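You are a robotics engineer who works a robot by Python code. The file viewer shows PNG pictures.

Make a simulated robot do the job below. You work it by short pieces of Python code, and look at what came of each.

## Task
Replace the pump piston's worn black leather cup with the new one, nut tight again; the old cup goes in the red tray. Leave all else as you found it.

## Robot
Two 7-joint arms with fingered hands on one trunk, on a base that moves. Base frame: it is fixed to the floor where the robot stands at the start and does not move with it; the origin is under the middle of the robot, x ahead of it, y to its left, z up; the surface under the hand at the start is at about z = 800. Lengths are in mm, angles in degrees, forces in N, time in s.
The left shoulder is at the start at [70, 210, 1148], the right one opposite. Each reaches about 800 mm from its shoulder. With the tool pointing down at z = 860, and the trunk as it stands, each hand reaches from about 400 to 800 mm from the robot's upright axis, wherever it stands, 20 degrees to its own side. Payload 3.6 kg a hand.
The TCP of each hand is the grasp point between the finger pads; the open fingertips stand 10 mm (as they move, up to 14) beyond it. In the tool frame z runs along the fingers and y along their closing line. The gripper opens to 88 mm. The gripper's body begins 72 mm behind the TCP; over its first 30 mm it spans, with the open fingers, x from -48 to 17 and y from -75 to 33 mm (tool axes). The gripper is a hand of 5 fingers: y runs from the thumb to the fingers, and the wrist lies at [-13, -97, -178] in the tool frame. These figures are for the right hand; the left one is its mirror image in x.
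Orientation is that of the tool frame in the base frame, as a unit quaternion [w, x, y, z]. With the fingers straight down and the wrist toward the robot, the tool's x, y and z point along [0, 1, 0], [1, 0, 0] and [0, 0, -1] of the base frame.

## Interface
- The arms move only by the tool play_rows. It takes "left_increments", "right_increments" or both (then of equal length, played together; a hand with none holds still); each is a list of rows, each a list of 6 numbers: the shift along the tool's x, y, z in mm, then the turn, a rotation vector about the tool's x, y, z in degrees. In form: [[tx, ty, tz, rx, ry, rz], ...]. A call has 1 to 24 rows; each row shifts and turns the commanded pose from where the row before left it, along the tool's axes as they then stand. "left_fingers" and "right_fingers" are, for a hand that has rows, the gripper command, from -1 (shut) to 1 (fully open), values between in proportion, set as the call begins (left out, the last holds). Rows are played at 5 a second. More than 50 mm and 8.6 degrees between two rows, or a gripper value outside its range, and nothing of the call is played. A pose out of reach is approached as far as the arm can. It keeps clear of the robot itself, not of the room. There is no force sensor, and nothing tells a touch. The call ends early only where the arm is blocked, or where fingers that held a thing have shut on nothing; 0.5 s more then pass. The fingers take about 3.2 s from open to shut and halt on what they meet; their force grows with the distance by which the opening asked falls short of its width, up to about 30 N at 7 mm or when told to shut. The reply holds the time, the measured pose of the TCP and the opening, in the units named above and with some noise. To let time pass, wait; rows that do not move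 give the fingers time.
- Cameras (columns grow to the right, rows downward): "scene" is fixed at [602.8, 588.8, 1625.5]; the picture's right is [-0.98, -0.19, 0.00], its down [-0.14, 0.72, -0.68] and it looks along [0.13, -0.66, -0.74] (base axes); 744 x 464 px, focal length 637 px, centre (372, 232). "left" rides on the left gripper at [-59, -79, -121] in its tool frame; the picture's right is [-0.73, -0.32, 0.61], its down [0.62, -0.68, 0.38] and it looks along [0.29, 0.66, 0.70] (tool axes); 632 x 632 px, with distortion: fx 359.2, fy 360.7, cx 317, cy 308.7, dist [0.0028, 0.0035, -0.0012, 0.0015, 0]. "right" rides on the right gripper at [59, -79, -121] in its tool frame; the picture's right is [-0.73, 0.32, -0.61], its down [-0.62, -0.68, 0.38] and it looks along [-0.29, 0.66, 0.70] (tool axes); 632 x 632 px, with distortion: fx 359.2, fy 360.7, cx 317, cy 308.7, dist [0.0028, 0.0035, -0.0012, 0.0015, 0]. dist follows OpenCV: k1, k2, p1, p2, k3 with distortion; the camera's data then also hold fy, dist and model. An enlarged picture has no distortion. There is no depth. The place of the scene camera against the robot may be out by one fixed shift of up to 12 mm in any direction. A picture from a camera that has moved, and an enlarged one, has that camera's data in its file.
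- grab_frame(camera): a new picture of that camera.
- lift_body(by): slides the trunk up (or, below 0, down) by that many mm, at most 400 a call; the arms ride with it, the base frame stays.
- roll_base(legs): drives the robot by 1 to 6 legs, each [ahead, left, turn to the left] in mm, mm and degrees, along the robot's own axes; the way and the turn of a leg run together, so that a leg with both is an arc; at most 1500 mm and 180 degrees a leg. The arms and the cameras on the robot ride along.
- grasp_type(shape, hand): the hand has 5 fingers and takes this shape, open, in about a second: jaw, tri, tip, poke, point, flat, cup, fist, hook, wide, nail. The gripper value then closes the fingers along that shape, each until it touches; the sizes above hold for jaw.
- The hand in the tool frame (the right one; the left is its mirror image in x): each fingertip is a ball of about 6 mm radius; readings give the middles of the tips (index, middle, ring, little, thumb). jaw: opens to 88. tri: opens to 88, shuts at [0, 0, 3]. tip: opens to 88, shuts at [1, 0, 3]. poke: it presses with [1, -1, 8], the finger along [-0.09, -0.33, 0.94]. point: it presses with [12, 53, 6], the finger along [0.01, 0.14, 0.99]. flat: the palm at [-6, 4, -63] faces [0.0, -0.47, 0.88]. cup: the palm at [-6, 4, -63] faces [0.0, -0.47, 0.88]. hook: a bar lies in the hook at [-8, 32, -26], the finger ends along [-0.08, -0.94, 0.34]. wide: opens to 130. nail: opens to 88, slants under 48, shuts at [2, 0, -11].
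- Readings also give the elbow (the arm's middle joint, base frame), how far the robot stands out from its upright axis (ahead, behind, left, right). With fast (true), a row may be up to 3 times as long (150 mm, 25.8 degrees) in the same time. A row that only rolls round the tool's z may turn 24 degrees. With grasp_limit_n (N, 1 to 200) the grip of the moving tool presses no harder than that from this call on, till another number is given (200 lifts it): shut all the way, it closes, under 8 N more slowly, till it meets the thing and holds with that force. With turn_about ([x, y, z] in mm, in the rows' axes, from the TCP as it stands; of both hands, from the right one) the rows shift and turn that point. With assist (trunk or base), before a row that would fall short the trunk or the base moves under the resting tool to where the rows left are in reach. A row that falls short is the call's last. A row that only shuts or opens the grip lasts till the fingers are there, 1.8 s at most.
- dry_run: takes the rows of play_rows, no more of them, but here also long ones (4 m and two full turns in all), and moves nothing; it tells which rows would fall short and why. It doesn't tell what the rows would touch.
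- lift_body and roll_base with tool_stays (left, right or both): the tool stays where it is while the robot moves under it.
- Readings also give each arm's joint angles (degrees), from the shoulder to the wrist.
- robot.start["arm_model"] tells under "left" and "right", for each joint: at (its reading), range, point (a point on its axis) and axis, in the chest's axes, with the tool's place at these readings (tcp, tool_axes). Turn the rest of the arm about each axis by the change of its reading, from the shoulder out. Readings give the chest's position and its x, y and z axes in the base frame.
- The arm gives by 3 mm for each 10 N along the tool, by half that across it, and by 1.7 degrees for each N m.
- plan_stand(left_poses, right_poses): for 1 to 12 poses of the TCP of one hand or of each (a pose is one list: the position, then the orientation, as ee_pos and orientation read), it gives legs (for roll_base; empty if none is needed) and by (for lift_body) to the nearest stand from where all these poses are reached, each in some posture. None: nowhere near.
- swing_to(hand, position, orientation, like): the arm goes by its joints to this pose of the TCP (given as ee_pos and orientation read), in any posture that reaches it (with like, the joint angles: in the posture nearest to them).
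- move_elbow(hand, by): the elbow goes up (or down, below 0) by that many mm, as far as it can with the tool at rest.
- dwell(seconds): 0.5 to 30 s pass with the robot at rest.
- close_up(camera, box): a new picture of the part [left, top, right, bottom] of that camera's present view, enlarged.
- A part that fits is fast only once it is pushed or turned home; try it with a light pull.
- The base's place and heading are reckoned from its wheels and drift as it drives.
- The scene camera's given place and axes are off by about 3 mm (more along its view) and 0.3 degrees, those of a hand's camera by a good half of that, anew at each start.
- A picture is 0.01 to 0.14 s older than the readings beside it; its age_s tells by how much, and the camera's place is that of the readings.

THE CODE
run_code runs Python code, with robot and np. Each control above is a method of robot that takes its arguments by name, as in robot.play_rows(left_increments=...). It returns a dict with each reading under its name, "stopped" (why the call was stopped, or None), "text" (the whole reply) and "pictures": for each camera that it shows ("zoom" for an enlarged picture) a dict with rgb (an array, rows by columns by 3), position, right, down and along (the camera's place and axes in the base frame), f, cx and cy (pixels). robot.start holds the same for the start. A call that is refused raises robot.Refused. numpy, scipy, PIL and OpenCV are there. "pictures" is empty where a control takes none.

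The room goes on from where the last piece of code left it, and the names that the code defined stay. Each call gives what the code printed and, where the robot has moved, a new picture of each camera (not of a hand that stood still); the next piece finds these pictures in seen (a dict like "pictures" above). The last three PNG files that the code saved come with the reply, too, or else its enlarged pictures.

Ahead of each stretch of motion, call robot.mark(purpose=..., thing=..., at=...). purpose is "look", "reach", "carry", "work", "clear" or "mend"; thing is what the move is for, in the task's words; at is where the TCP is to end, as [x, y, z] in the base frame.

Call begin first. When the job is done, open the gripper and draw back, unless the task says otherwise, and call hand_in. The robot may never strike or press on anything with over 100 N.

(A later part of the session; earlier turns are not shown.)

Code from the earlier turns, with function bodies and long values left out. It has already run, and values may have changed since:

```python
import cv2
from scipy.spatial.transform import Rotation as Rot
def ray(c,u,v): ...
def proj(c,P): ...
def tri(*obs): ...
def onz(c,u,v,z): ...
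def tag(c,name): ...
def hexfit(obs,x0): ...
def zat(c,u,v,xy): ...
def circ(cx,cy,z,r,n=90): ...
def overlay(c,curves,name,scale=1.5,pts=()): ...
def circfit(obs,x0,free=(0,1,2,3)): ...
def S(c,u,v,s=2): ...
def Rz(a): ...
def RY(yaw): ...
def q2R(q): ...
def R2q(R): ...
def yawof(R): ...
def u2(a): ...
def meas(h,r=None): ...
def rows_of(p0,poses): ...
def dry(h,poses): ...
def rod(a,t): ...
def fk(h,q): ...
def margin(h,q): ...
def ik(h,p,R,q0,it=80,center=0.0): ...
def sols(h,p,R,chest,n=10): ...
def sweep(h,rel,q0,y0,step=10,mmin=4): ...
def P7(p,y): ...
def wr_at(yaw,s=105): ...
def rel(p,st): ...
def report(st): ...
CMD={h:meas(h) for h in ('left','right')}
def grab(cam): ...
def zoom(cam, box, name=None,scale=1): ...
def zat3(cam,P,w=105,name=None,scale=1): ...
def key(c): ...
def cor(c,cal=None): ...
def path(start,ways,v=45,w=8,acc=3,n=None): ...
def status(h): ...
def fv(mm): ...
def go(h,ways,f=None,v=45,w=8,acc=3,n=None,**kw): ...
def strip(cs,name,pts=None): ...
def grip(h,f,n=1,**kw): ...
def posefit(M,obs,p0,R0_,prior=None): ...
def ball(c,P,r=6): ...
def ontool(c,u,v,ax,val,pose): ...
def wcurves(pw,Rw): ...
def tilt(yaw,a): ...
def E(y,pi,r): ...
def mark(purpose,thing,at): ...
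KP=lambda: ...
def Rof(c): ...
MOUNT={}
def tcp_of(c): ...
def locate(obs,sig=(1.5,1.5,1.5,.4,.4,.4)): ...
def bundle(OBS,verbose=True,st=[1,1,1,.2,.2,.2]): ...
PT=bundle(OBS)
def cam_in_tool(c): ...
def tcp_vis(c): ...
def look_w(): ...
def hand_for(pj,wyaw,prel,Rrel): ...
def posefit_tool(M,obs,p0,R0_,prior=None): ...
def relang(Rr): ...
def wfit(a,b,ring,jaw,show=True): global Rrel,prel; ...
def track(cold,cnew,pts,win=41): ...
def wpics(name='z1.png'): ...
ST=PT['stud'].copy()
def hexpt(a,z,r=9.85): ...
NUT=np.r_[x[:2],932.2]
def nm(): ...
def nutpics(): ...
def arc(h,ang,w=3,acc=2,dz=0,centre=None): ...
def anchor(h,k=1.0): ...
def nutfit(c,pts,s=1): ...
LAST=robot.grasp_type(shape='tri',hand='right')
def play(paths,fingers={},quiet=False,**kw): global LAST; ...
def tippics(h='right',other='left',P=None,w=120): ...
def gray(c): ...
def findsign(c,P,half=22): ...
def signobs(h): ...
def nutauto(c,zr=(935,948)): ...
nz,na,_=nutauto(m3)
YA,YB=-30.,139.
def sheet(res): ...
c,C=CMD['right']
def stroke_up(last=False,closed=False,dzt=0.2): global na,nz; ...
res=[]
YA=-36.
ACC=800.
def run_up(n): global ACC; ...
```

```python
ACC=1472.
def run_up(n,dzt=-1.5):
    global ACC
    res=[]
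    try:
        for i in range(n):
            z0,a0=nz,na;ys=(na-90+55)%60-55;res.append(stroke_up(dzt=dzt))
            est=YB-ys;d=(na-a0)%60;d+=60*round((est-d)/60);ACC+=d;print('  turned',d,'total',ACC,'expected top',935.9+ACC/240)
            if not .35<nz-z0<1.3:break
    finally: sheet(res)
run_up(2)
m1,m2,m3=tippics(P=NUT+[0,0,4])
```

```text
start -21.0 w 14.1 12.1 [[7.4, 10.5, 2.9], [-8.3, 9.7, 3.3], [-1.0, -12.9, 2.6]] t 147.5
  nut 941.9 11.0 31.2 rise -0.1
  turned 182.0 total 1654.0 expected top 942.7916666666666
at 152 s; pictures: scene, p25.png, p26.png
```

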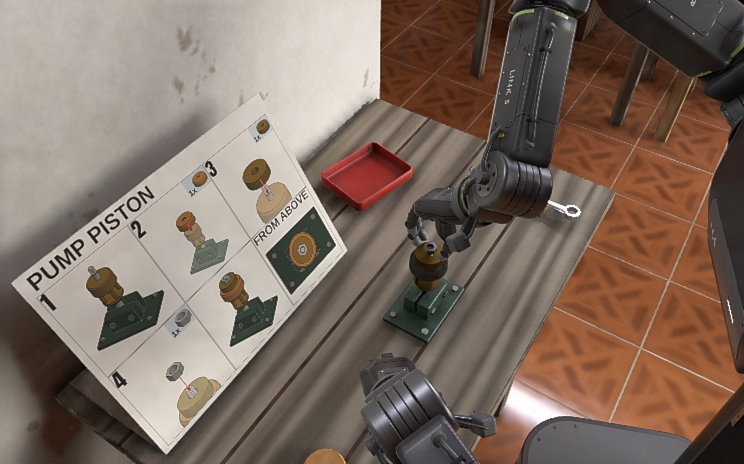

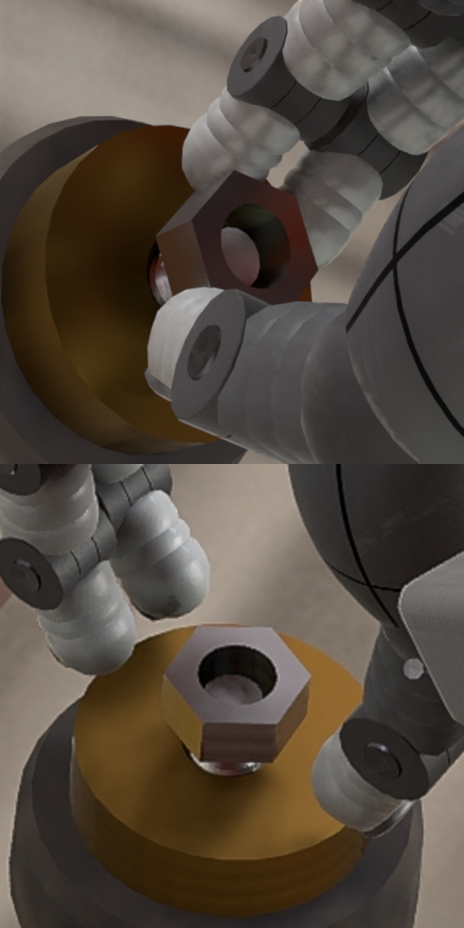

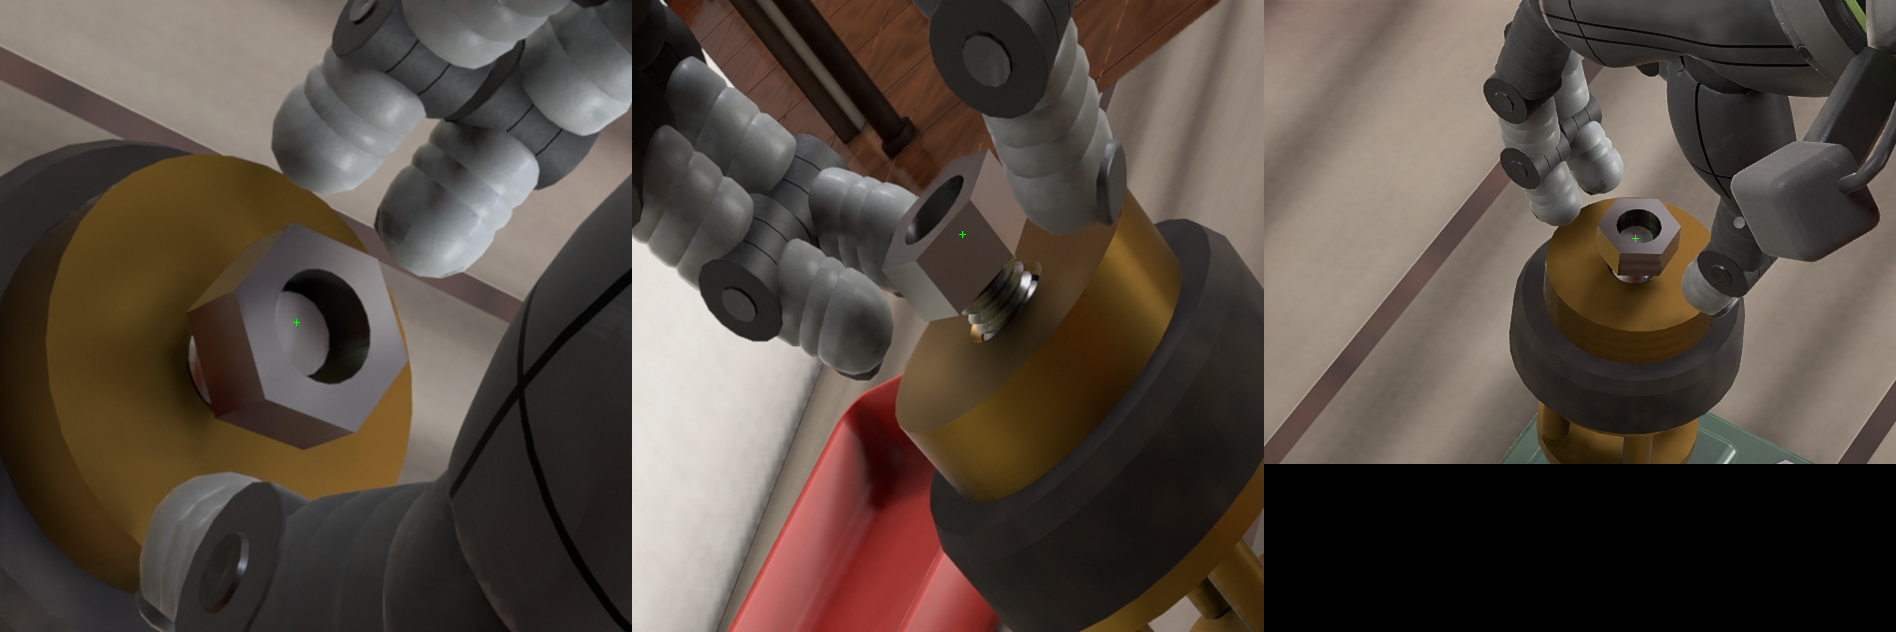

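```python
c,C=CMD['right'];print(c,yawof(C))
mark('carry','nut',c+[0,0,14])
grip('right',-1,grasp_limit_n=8)
m1,m2,m3=tippics(P=NUT+[0,0,4])
if 10<LAST['right_width']<19:
    go('right',[(c+[0,0,14],C)],v=4,acc=2);print(LAST['right_fingertips'])
    m4,m5,m6=tippics(P=NUT+[0,0,12])
```

```text
[625.41  -9.94 940.5 ] -36.0
right t 153.7 pos [623.7  -8.9 940.9] yaw -36.15 err [-1.71  1.04  0.4 ] [ 0.05 -0.1  -0.15] w 9.1 q [ 123.   11. -129.  117.   79.  -74.  138.] stop None
[[8.1, 10.5, 3.5], [-7.7, 9.3, 3.2], [-21.3, -6.0, -51.7], [-29.7, -6.8, -54.7], [-1.4, -13.1, 1.7]]
at 154 s; pictures: scene, right, p27.png
```

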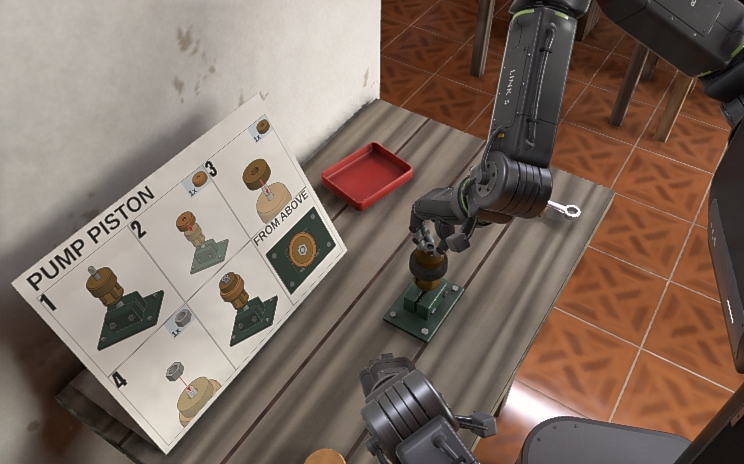

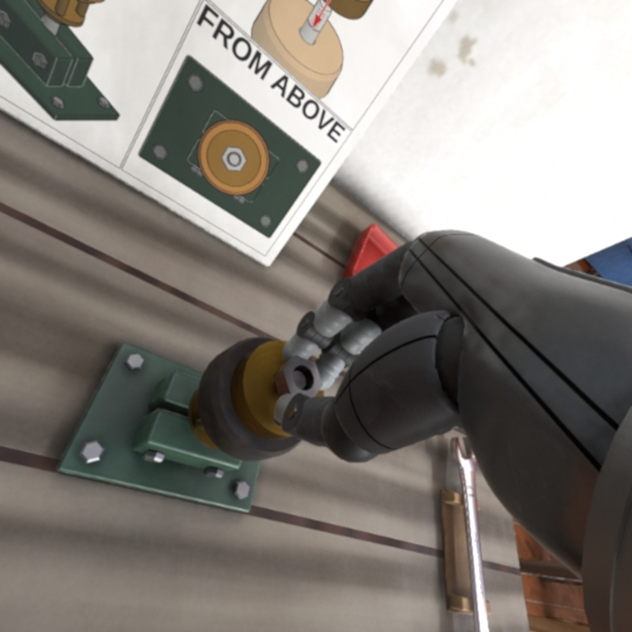

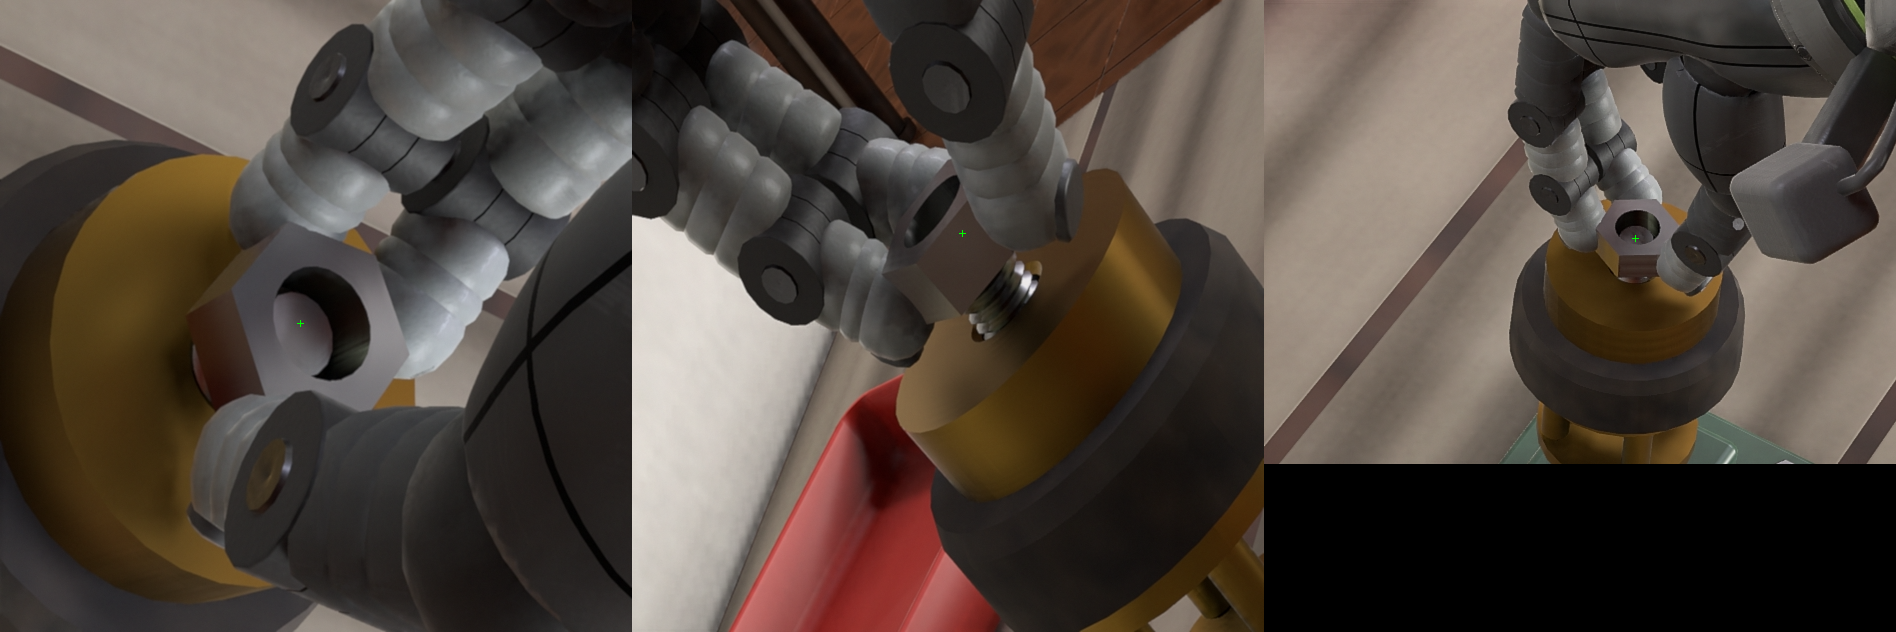

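```python
NUTSEAT=(c.copy(),C.copy());seatpic=m1
go('right',[(c+[0,0,13],C)],v=3.5,acc=2);print(LAST['right_fingertips'])
m4,m5,m6=tippics(P=NUT+[0,0,12])
```

```text
right t 155.2 pos [625.1  -8.8 954.7] yaw -36.15 err [-0.31  1.14  1.2 ] [ 0.05 -0.1  -0.15] w 10.7 q [ 125.   12. -128.  117.   81.  -75.  136.] stop None
[[6.9, 11.8, 2.5], [-8.1, 8.1, 2.8], [-20.5, -3.9, -54.6], [-30.9, -4.1, -59.1], [-0.1, -12.6, 2.3]]
at 155 s; pictures: scene, right, p28.png
```

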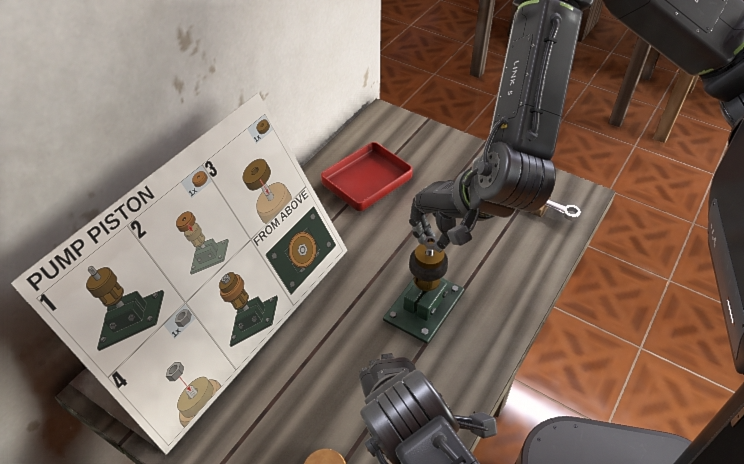

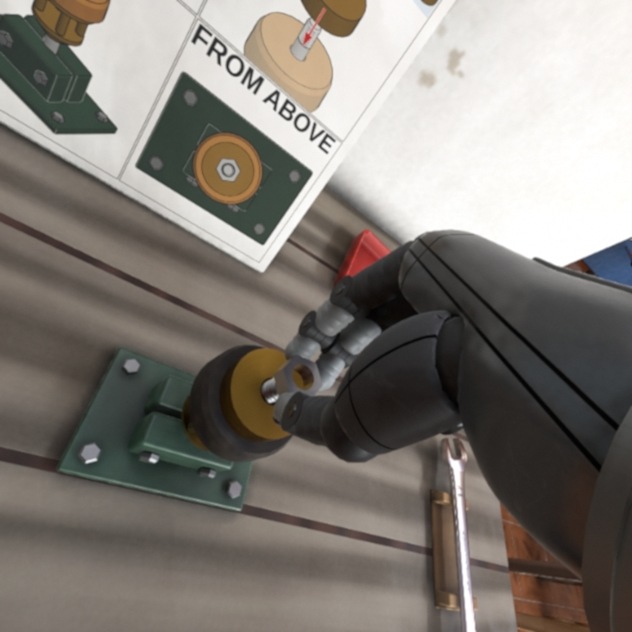

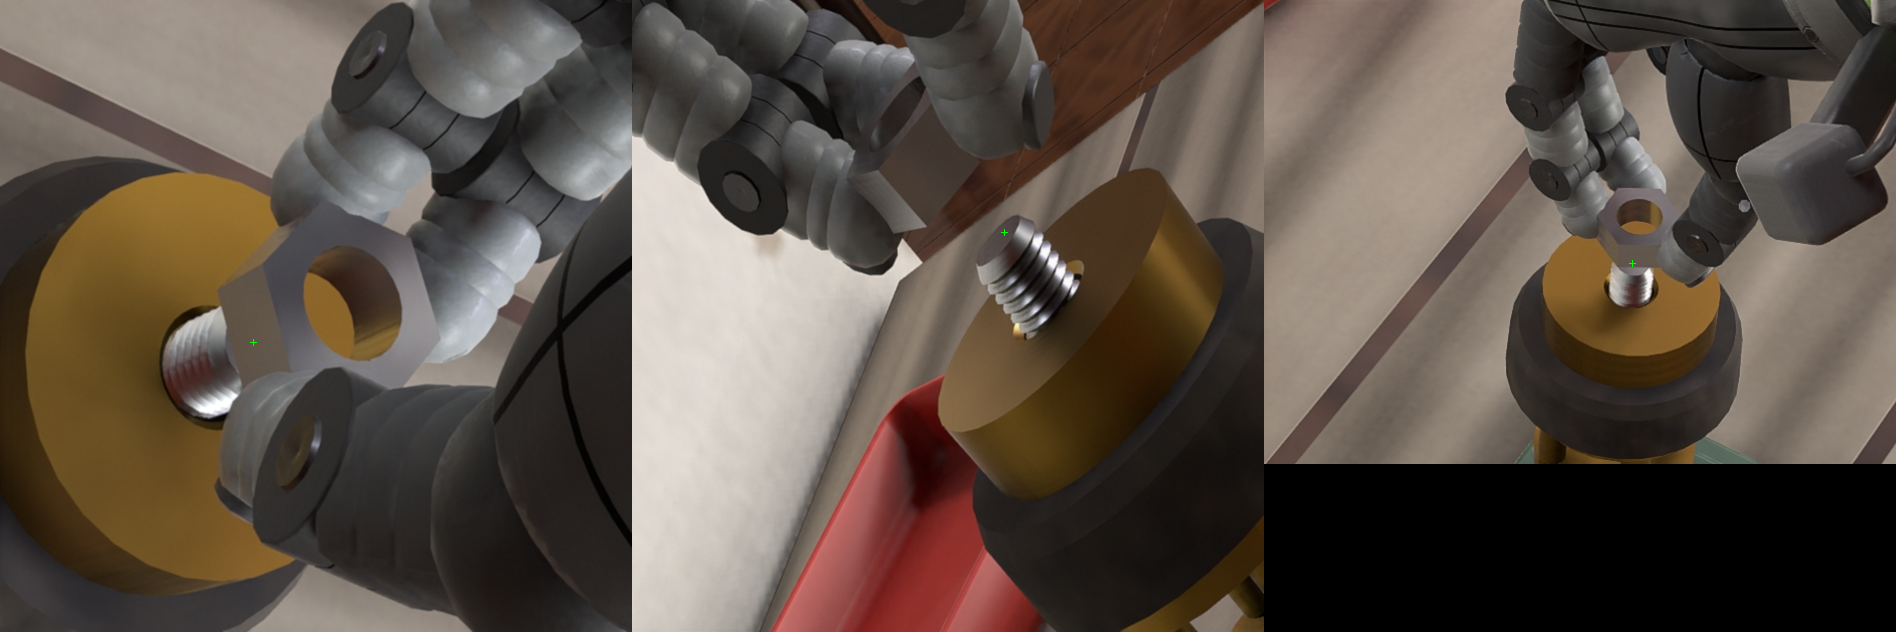

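```python
def campose(h,p,R):
    m,M=MOUNT[h];c=dict(robot.start['pictures'][h]);c['position']=p+R@m;c['right'],c['down'],c['along']=(R@M).T;return c
PARK=np.array([615,-250,880.])
for y in (40,55,70,85): print(y,proj(campose('right',PARK,RY(y)),[ST,ST+[0,0,35],ST-[0,0,40]]).ravel())
YL=-25.
WG=np.r_[NUT[:2],926.5]
OLD=np.array([600,-125,800.]);WSP=np.array([655,135,800.])
c,C=CMD['right']
pr=path(CMD['right'],[(c+[5,-40,12],RY(-20)),([630,-210,950],RY(40)),(PARK,RY(60))],v=35,w=8,acc=3)
pl=path(CMD['left'],[([632,200,975],RY(-60)),(WG+[0,40,60],RY(YL)),(WG+[0,0,30],RY(YL))],v=35,w=8,acc=3)
pl=[CMD['left']]*max(4,len(pr)-len(pl))+pl
print(len(pr),len(pl))
print(dry('right',pr).split('\n')[0])
print(dry('left',pl[-14:]+[(WG,RY(YL)),(WSP+[0,0,10],RY(YL)),(WG,RY(YL)),(OLD+[0,0,150],RY(YL)),(OLD+[0,0,12],RY(YL)),(WG+[0,0,50],RY(YL)),(PT['new'],RY(YL)),(WG,RY(YL))]).split('\n')[0])
print([int(np.linalg.norm(a[0]-b[0])) for a,b in zip(pr,pl)])
```

```text
40 [ 216.64 -158.42  252.86 -280.87  186.53  -60.49]
55 [ 319.74  -60.65  362.33 -138.91  282.24    7.58]
70 [393.49  17.88 437.77 -38.22 353.    68.99]
85 [451.41  87.54 496.95  44.68 408.86 127.53]
15 15
every row is in reach
left hand would fall short: row 11, 12, 13, 14, 15, 16, 17, 18, 19, 20, 21, 22 (row 11: the arm would meet the other arm; short by 26.0 mm and 4.0 degrees; the last pose is in reach with the trunk moved by 100.0 mm; with assist the robot looks for a place from which the rows are in reach)
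[247, 260, 279, 298, 317, 330, 336, 331, 321, 307, 293, 278, 264, 255, 252]
at 155 s; pictures: scene
```

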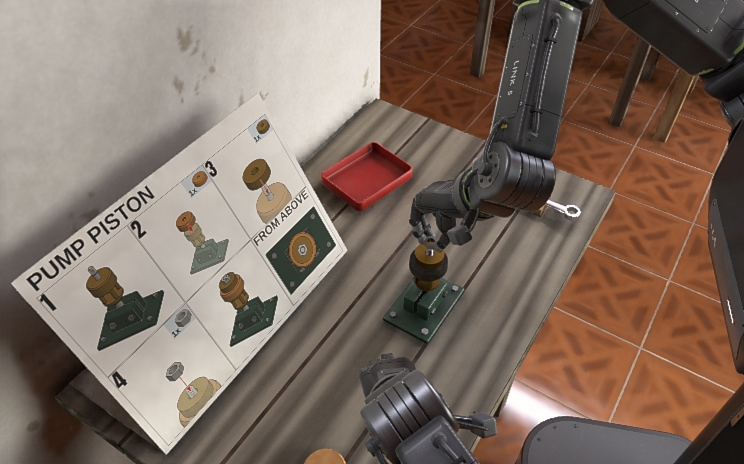

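```python
PARK=np.array([595,-250,875.])
print(proj(campose('right',PARK,RY(86)),[ST,ST+[0,0,35],ST-[0,0,40]]).ravel())
pr=path(CMD['right'],[(c+[5,-40,12],RY(-20)),([635,-210,940],RY(50)),(PARK,RY(86))],v=35,w=8.3,acc=3)
anchor('left')
pl=path(CMD['left'],[([632,200,975],RY(-60)),(WG+[0,40,60],RY(YL)),(WG+[0,0,30],RY(YL))],v=35,w=8,acc=3)
pl=[CMD['left']]*max(4,len(pr)-len(pl))+pl
mark('reach','brass plate',WG)
LAST=robot.grasp_type(shape='tri',hand='left')
play({'right':pr,'left':pl},{'left':fv(60)});print(LAST['left_fingertips'],LAST['right_fingertips'])
m1,m2,m3=tippics('left','right',NUT+[0,0,0],130)
```

```text
[477.1  107.29 524.41  67.2  432.76 144.81]
right t 161.0 pos [ 595.2 -248.7  876.9] yaw 85.99 err [0.2 1.3 1.9] [-0.   -0.11 -0.01] w 10.8 q [ 100.   74. -118.  101.  127.  -56.  -77.] stop None
left t 161.0 pos [625.2 -11.2 953.9] yaw -25.16 err [-0.21 -1.26 -2.6 ] [ 0.41 -0.01 -0.16] w 62.5 q [  97.   17. -100.  111.   57.  -69.   78.] stop None
[[-7.2, 35.3, 4.4], [6.7, 35.3, 3.4], [20.9, -6.4, -46.9], [30.6, -7.0, -51.3], [-0.1, -35.8, 2.9]] [[7.6, 10.9, 3.9], [-6.9, 8.9, 2.9], [-21.0, -2.7, -54.8], [-30.9, -4.1, -59.1], [0.3, -12.5, 1.5]]
at 161 s; pictures: scene, right, left, p29.png
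```

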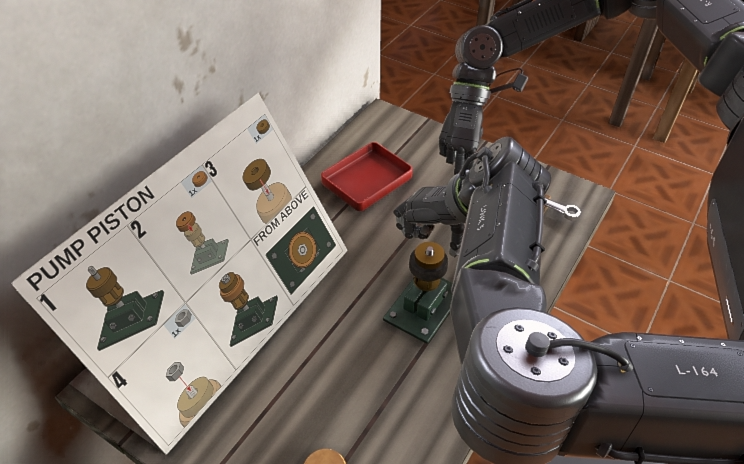

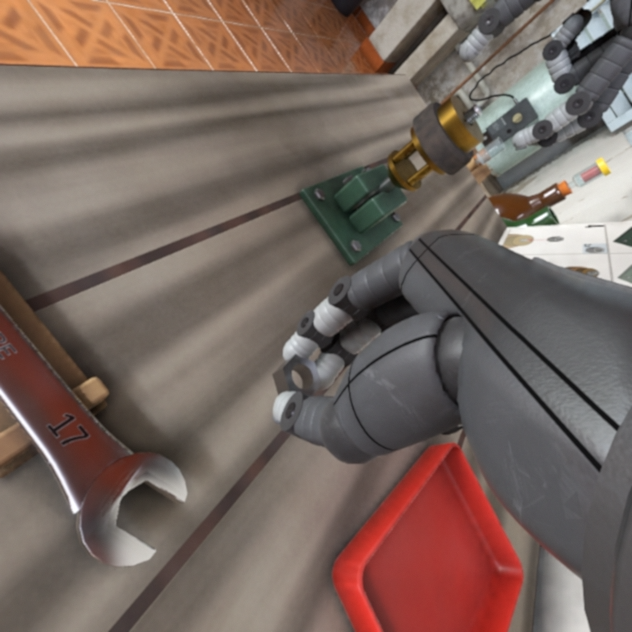

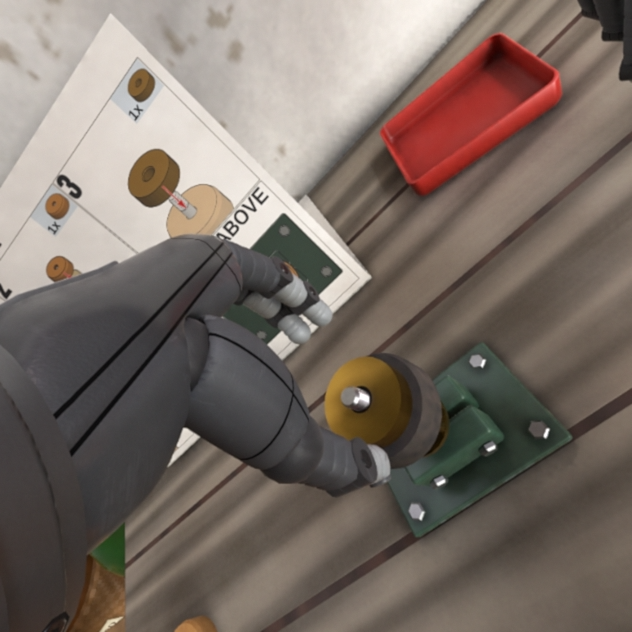

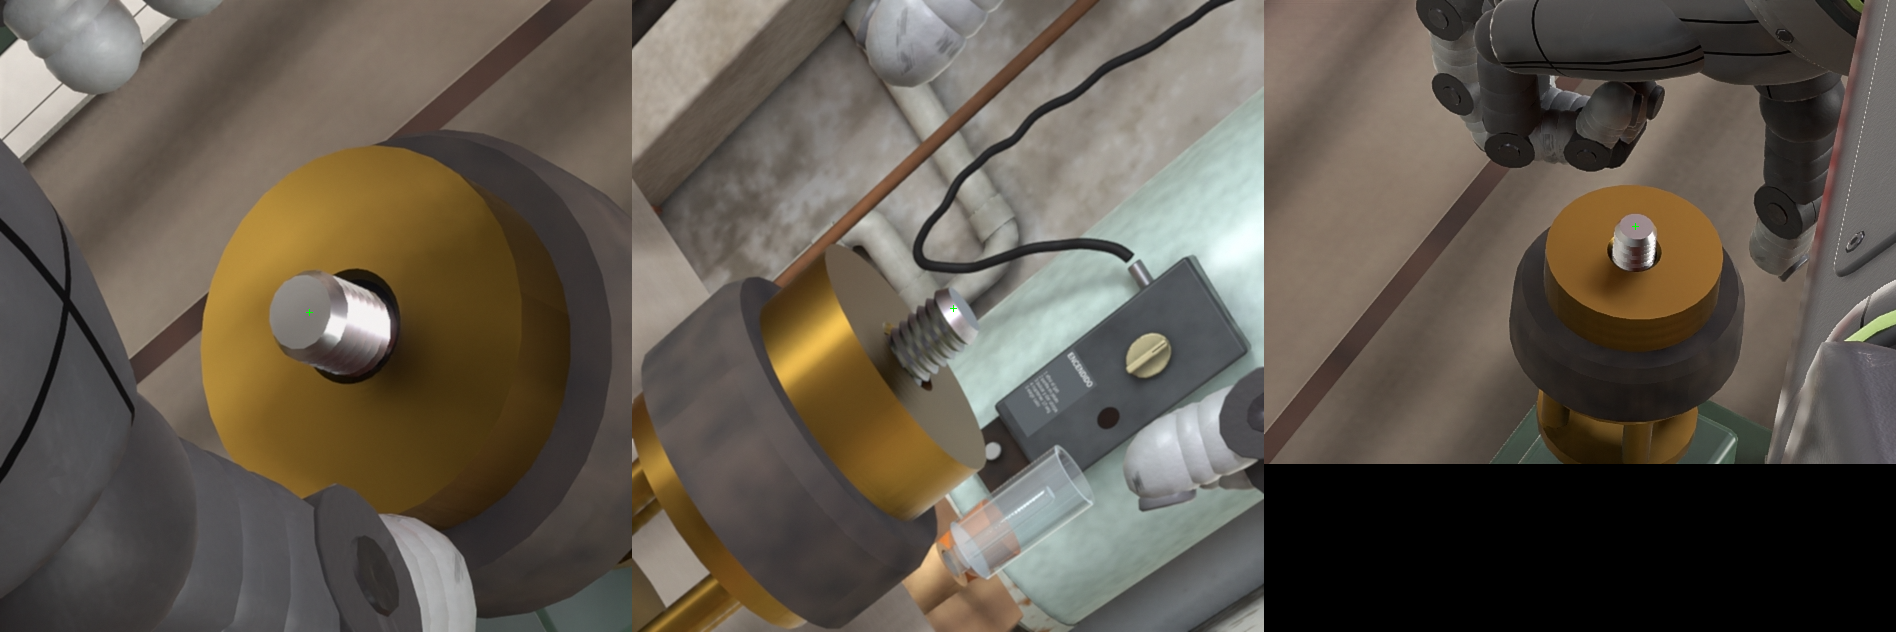

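```python
def nutzoom(): return zoom('right',[245,325,355,435])
n0=nutzoom();n1=zat3('scene',PARK,105);n2=zat3('left',PARK,105);strip([n0,n1,n2],nm())
bl={k:zat3('left',PT[k]) for k in ('bFR','bNR','bNL')};strip(list(bl.values()),nm())
```

```text
at 161 s; pictures: p31.png
```

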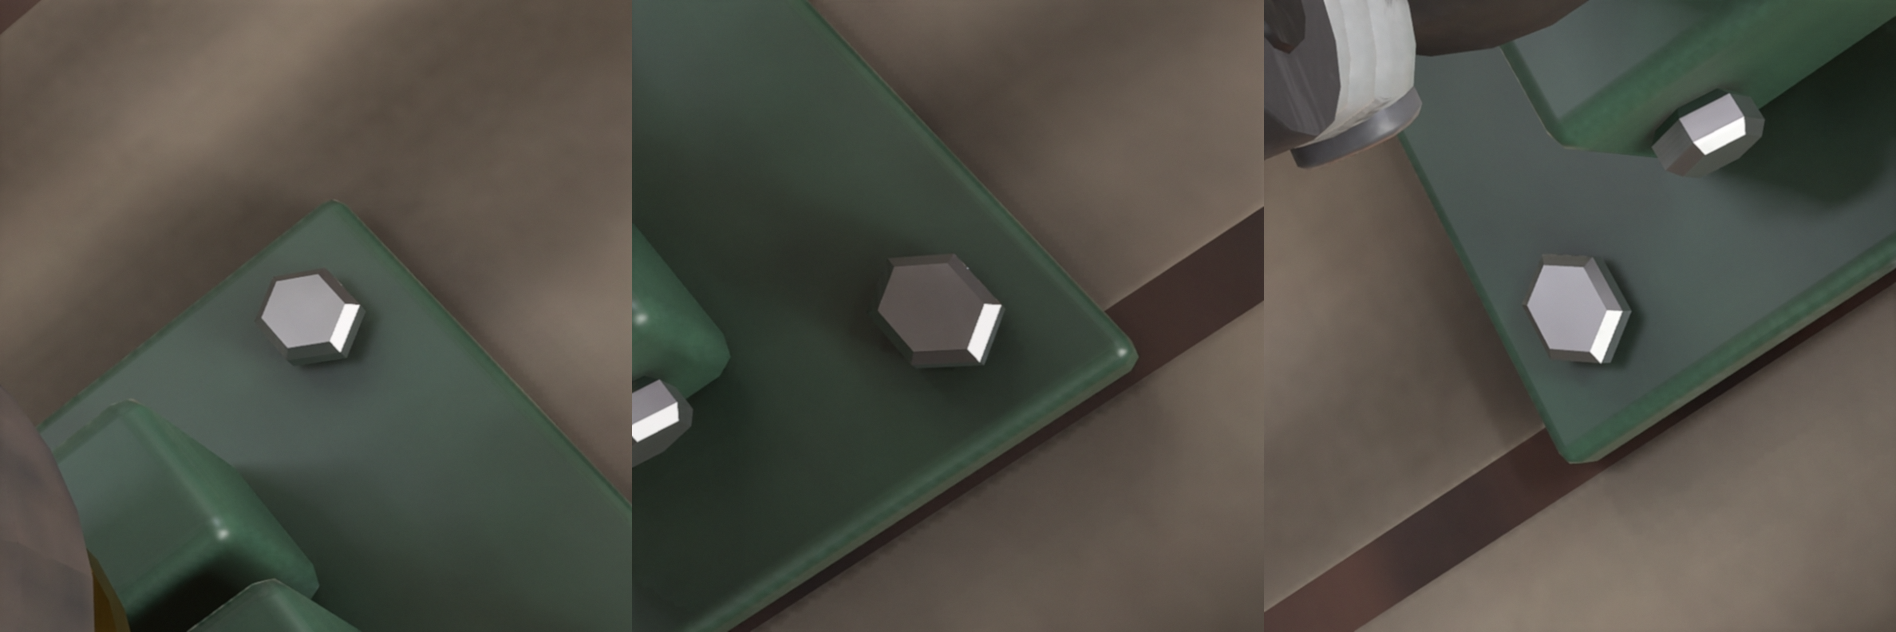

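View /workdir/runs/start0/p30.png

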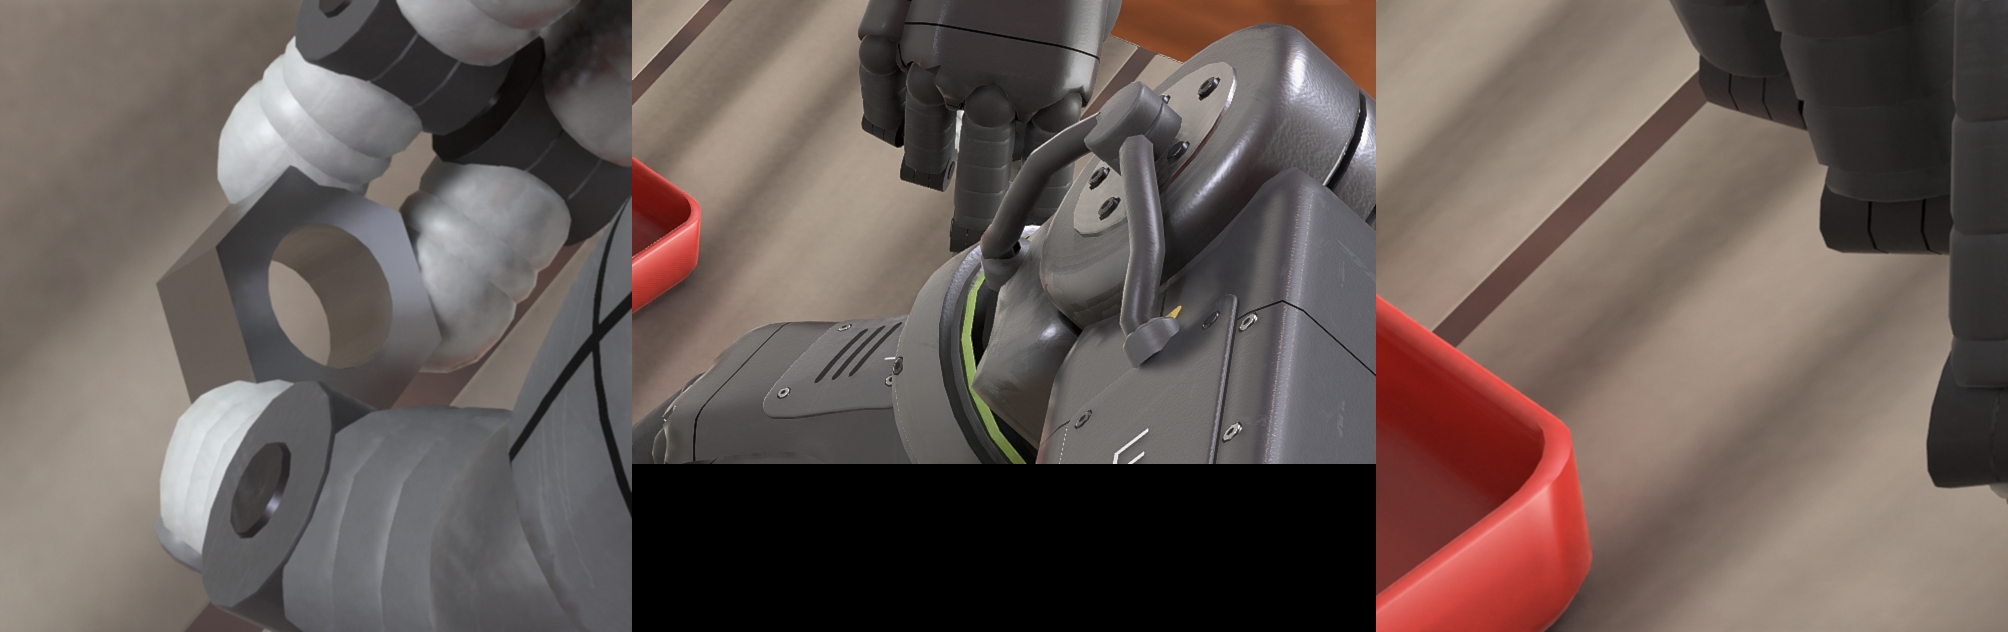

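```python
BREF={'left':{'bFR':(bl['bFR'],302,311),'bNR':(bl['bNR'],931-632,307),'bNL':(bl['bNL'],1567-1264,307)}}
def boltobs(h):
    out=[]
    for k,(r,u,v) in BREF[h].items():
        g=cor(grab(h));q=proj(g,PT[k])[0]
        if not(20<q.min() and q.max()<612):continue
        c=zat3(h,PT[k]);cc=cor(c);rr=cor(r)
        Q=np.array([PT[k]+10*np.array([a,b,0]) for a,b in ((-1,-1),(1,-1),(1,1),(-1,1))])
        H=cv2.getPerspectiveTransform((proj(rr,Q)-proj(rr,PT[k])+[u,v]).astype(np.float32),proj(cc,Q).astype(np.float32))
        f=lambda x:(lambda a:np.clip((a[:,:,0]-a[:,:,1])/(a[:,:,0]+a[:,:,1]+10),-.06,0))(x['rgb'].astype(np.float32))
        Wp=cv2.warpPerspective(f(r),H,(632,632));q=proj(cc,PT[k])[0];a,b=np.round(q).astype(int);w=75
        if min(a,b)<w or max(a,b)>631-w:continue
        m=cv2.matchTemplate(f(c),Wp[b-w:b+w+1,a-w:a+w+1],cv2.TM_CCOEFF_NORMED);_,mx,_,(i,j)=cv2.minMaxLoc(m)
        if mx>.88 and abs(i+w-a)<50 and abs(j+w-b)<50: out.append((k,c,*(q+[i+w-a,j+w-b])))
    return out
ob=[(k,*v) for k,v in BREF['left'].items()]+signobs('left')
locate(ob,sig=(1,1,1,.2,.2,.2));print('no stud',tcp_vis(m1)[0])
locate(ob+[('stud',m1,300,314)],sig=(1,1,1,.2,.2,.2));pt,Rt=tcp_vis(m1);print(pt,CMD['left'][0],np.degrees(Rot.from_matrix(Rt@CMD['left'][1].T).as_rotvec()))
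wc,f=circfit([(cor(m1),[(201,350),(370,146),(522,335),(245,215),(480,200),(490,445),(225,445)])],[625,-10,928,21],free=(0,1,3));print(wc,f)
locate([('stud',m2,963-632,308)],sig=(1,1,1,.2,.2,.2))
tips=np.array(LAST['left_fingertips'])[[0,1,4]];cc=cor(m2);overlay(cc,[ball(cc,pt+Rt@t) for t in tips]+[circ(*wc[:2],928,21),circ(*wc[:2],916,21),circ(*NUT[:2],899.5,28)],nm(),1.5)
print(dry('left',[(WG,RY(YL)),(WSP+[0,0,10],RY(YL)),(WG,RY(YL)),(OLD+[0,0,150],RY(YL)),(OLD+[0,0,12],RY(YL)),(WG+[0,0,50],RY(YL)),(PT['new'],RY(YL)),(WG,RY(YL))]).split('\n')[0])
```

```text
station [-1.78  0.18  0.45 -0.14  0.   -0.08] res [ 1.06 -1.75 -1.15  1.87  1.02  0.01 -1.05 -0.59  0.03  0.1 ]
no stud [624.24 -12.75 953.17]
station [-1.55 -0.89  0.76  0.21  0.1   0.01] res [ 1.07 -0.87 -1.67  3.57  2.39 -0.49 -1.36 -1.14 -1.18  0.33  0.12 -2.27]
[624.4  -13.7  953.64] [625.41  -9.94 956.5 ] [ 0.59  0.19 -0.16]
[625.05 -10.42 928.    21.15] [-0.01  0.06 -0.08  0.26 -0.31  0.36 -0.27]
station [-0.53  0.04 -0.65 -0.1   0.    0.08] res [-0.27 -0.03]
every row is in reach
at 161 s; pictures: scene, p32.png
```

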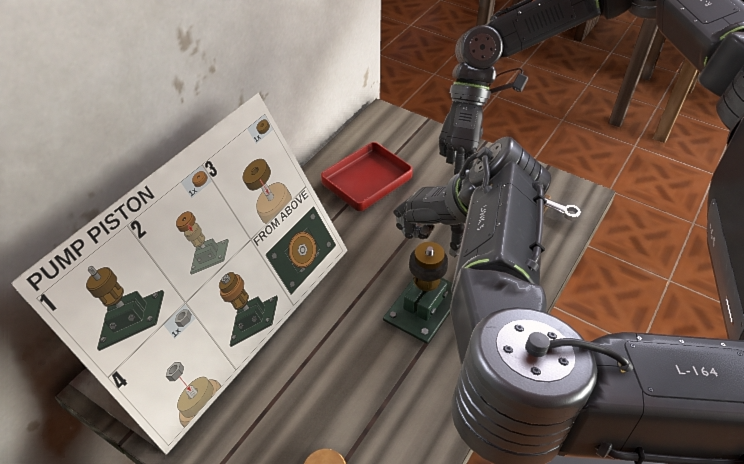

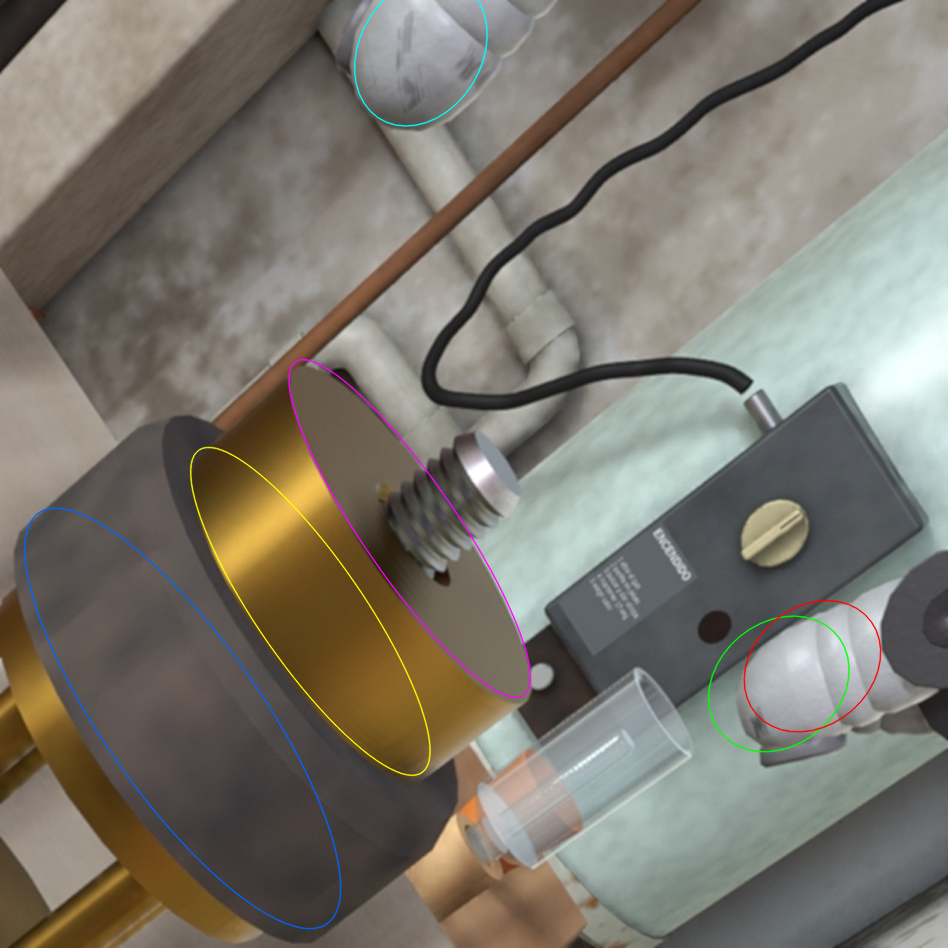

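```python
CMD['left']=(np.array([624.4,-13.3,953.6]),Rot.from_rotvec(np.radians([.4,.1,-.16])).as_matrix()@CMD['left'][1])
WG=np.array([625.1,-10.3,926.2])
go('left',[(WG+[0,0,12],RY(YL)),(WG,RY(YL))],v=8,acc=2)
grip('left',-1,grasp_limit_n=14)
m1,m2,m3=tippics('left','right',NUT+[0,0,-8],150)
def lloc(h='left',extra=[]):
    ob=boltobs(h)+signobs(h)+extra;print([o[0] for o in ob if isinstance(o[0],str)]);locate(ob,sig=(1,1,1,.2,.2,.2));pt,Rt=tcp_vis(ob[0][1]);print('vis',pt,'cmd',CMD[h][0],np.degrees(Rot.from_matrix(Rt@CMD[h][1].T).as_rotvec()));return pt,Rt
pt,Rt=lloc()
```

```text
left t 162.4 pos [627.   -8.2 927.5] yaw -24.65 err [1.9 2.1 1.3] [0.   0.   0.35] w 62.5 q [  94.   18. -102.  111.   53.  -68.   79.] stop None
left t 164.7 pos [627.4  -8.5 927.2] yaw -24.65 err [2.3 1.8 1. ] [0.   0.   0.35] w 33.1 q [  94.   18. -102.  111.   53.  -68.   79.] stop None
[[-6.8, 20.3, 4.0], [6.7, 19.6, 2.6], [20.1, -5.6, -51.9], [29.9, -5.9, -56.7], [-0.1, -27.4, 3.1]]
['bFR', 'bNR', 'sBR', 'sTR']
station [-1.72 -0.18  1.56 -0.16  0.06 -0.12] res [ 1.08 -2.73 -0.48  2.09 -0.3  -0.09 -0.49  0.43]
vis [626.54  -9.66 927.21] cmd [625.1 -10.3 926.2] [-0.11  0.19  0.22]
at 165 s; pictures: scene, left, p33.png
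```

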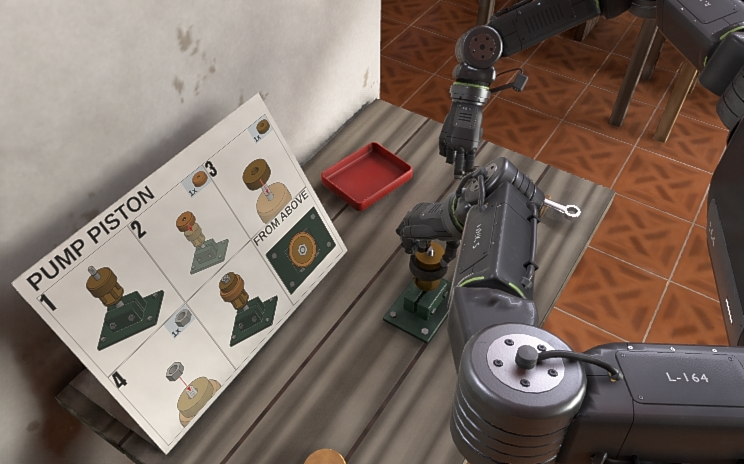

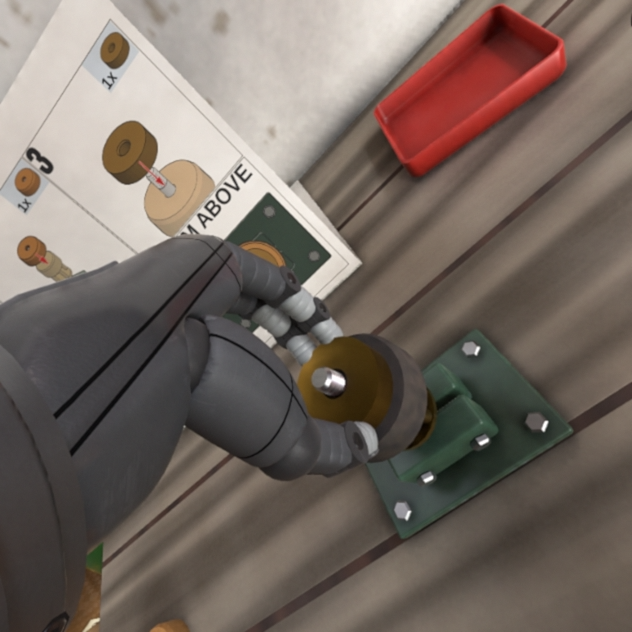

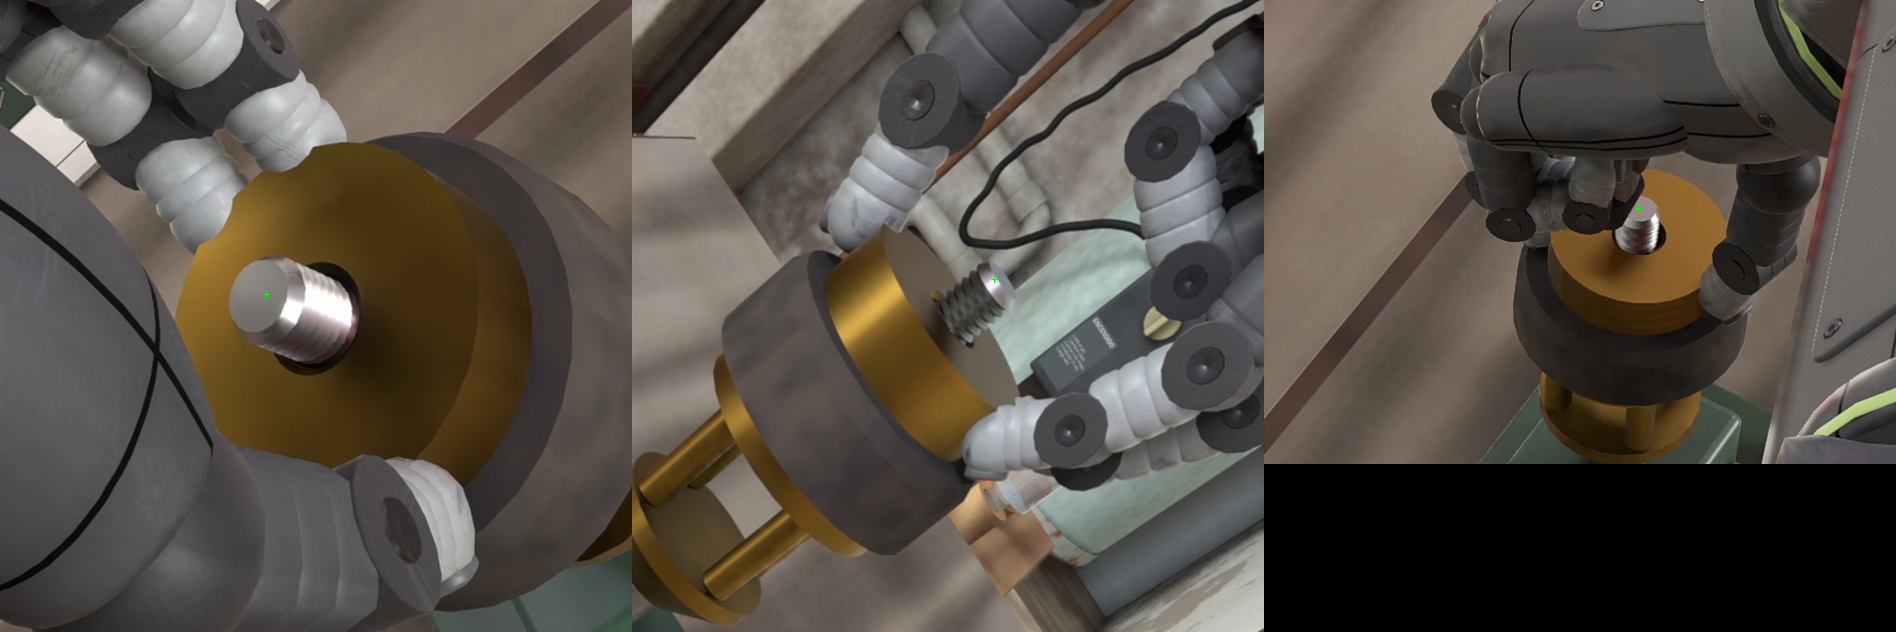

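```python
c,C=CMD['left']
mark('carry','brass plate',WSP+[0,0,11])
go('left',[(c+[-.5,-.3,32],C)],v=5,acc=3);print(LAST['left_fingertips'])
m1,m2,m3=tippics('left','right',NUT+[0,0,10],150)
```

```text
left t 167.0 pos [626.5  -8.4 960. ] yaw -24.65 err [1.9 2.2 1.8] [-0.1  -0.06  0.35] w 32.4 q [ 97.  18. -99. 112.  57. -70.  78.] stop None
[[-6.8, 20.3, 4.0], [9.1, 19.8, 3.0], [21.1, -4.0, -55.0], [30.8, -5.5, -59.0], [-1.2, -27.2, 2.3]]
at 167 s; pictures: scene, left, p34.png
```

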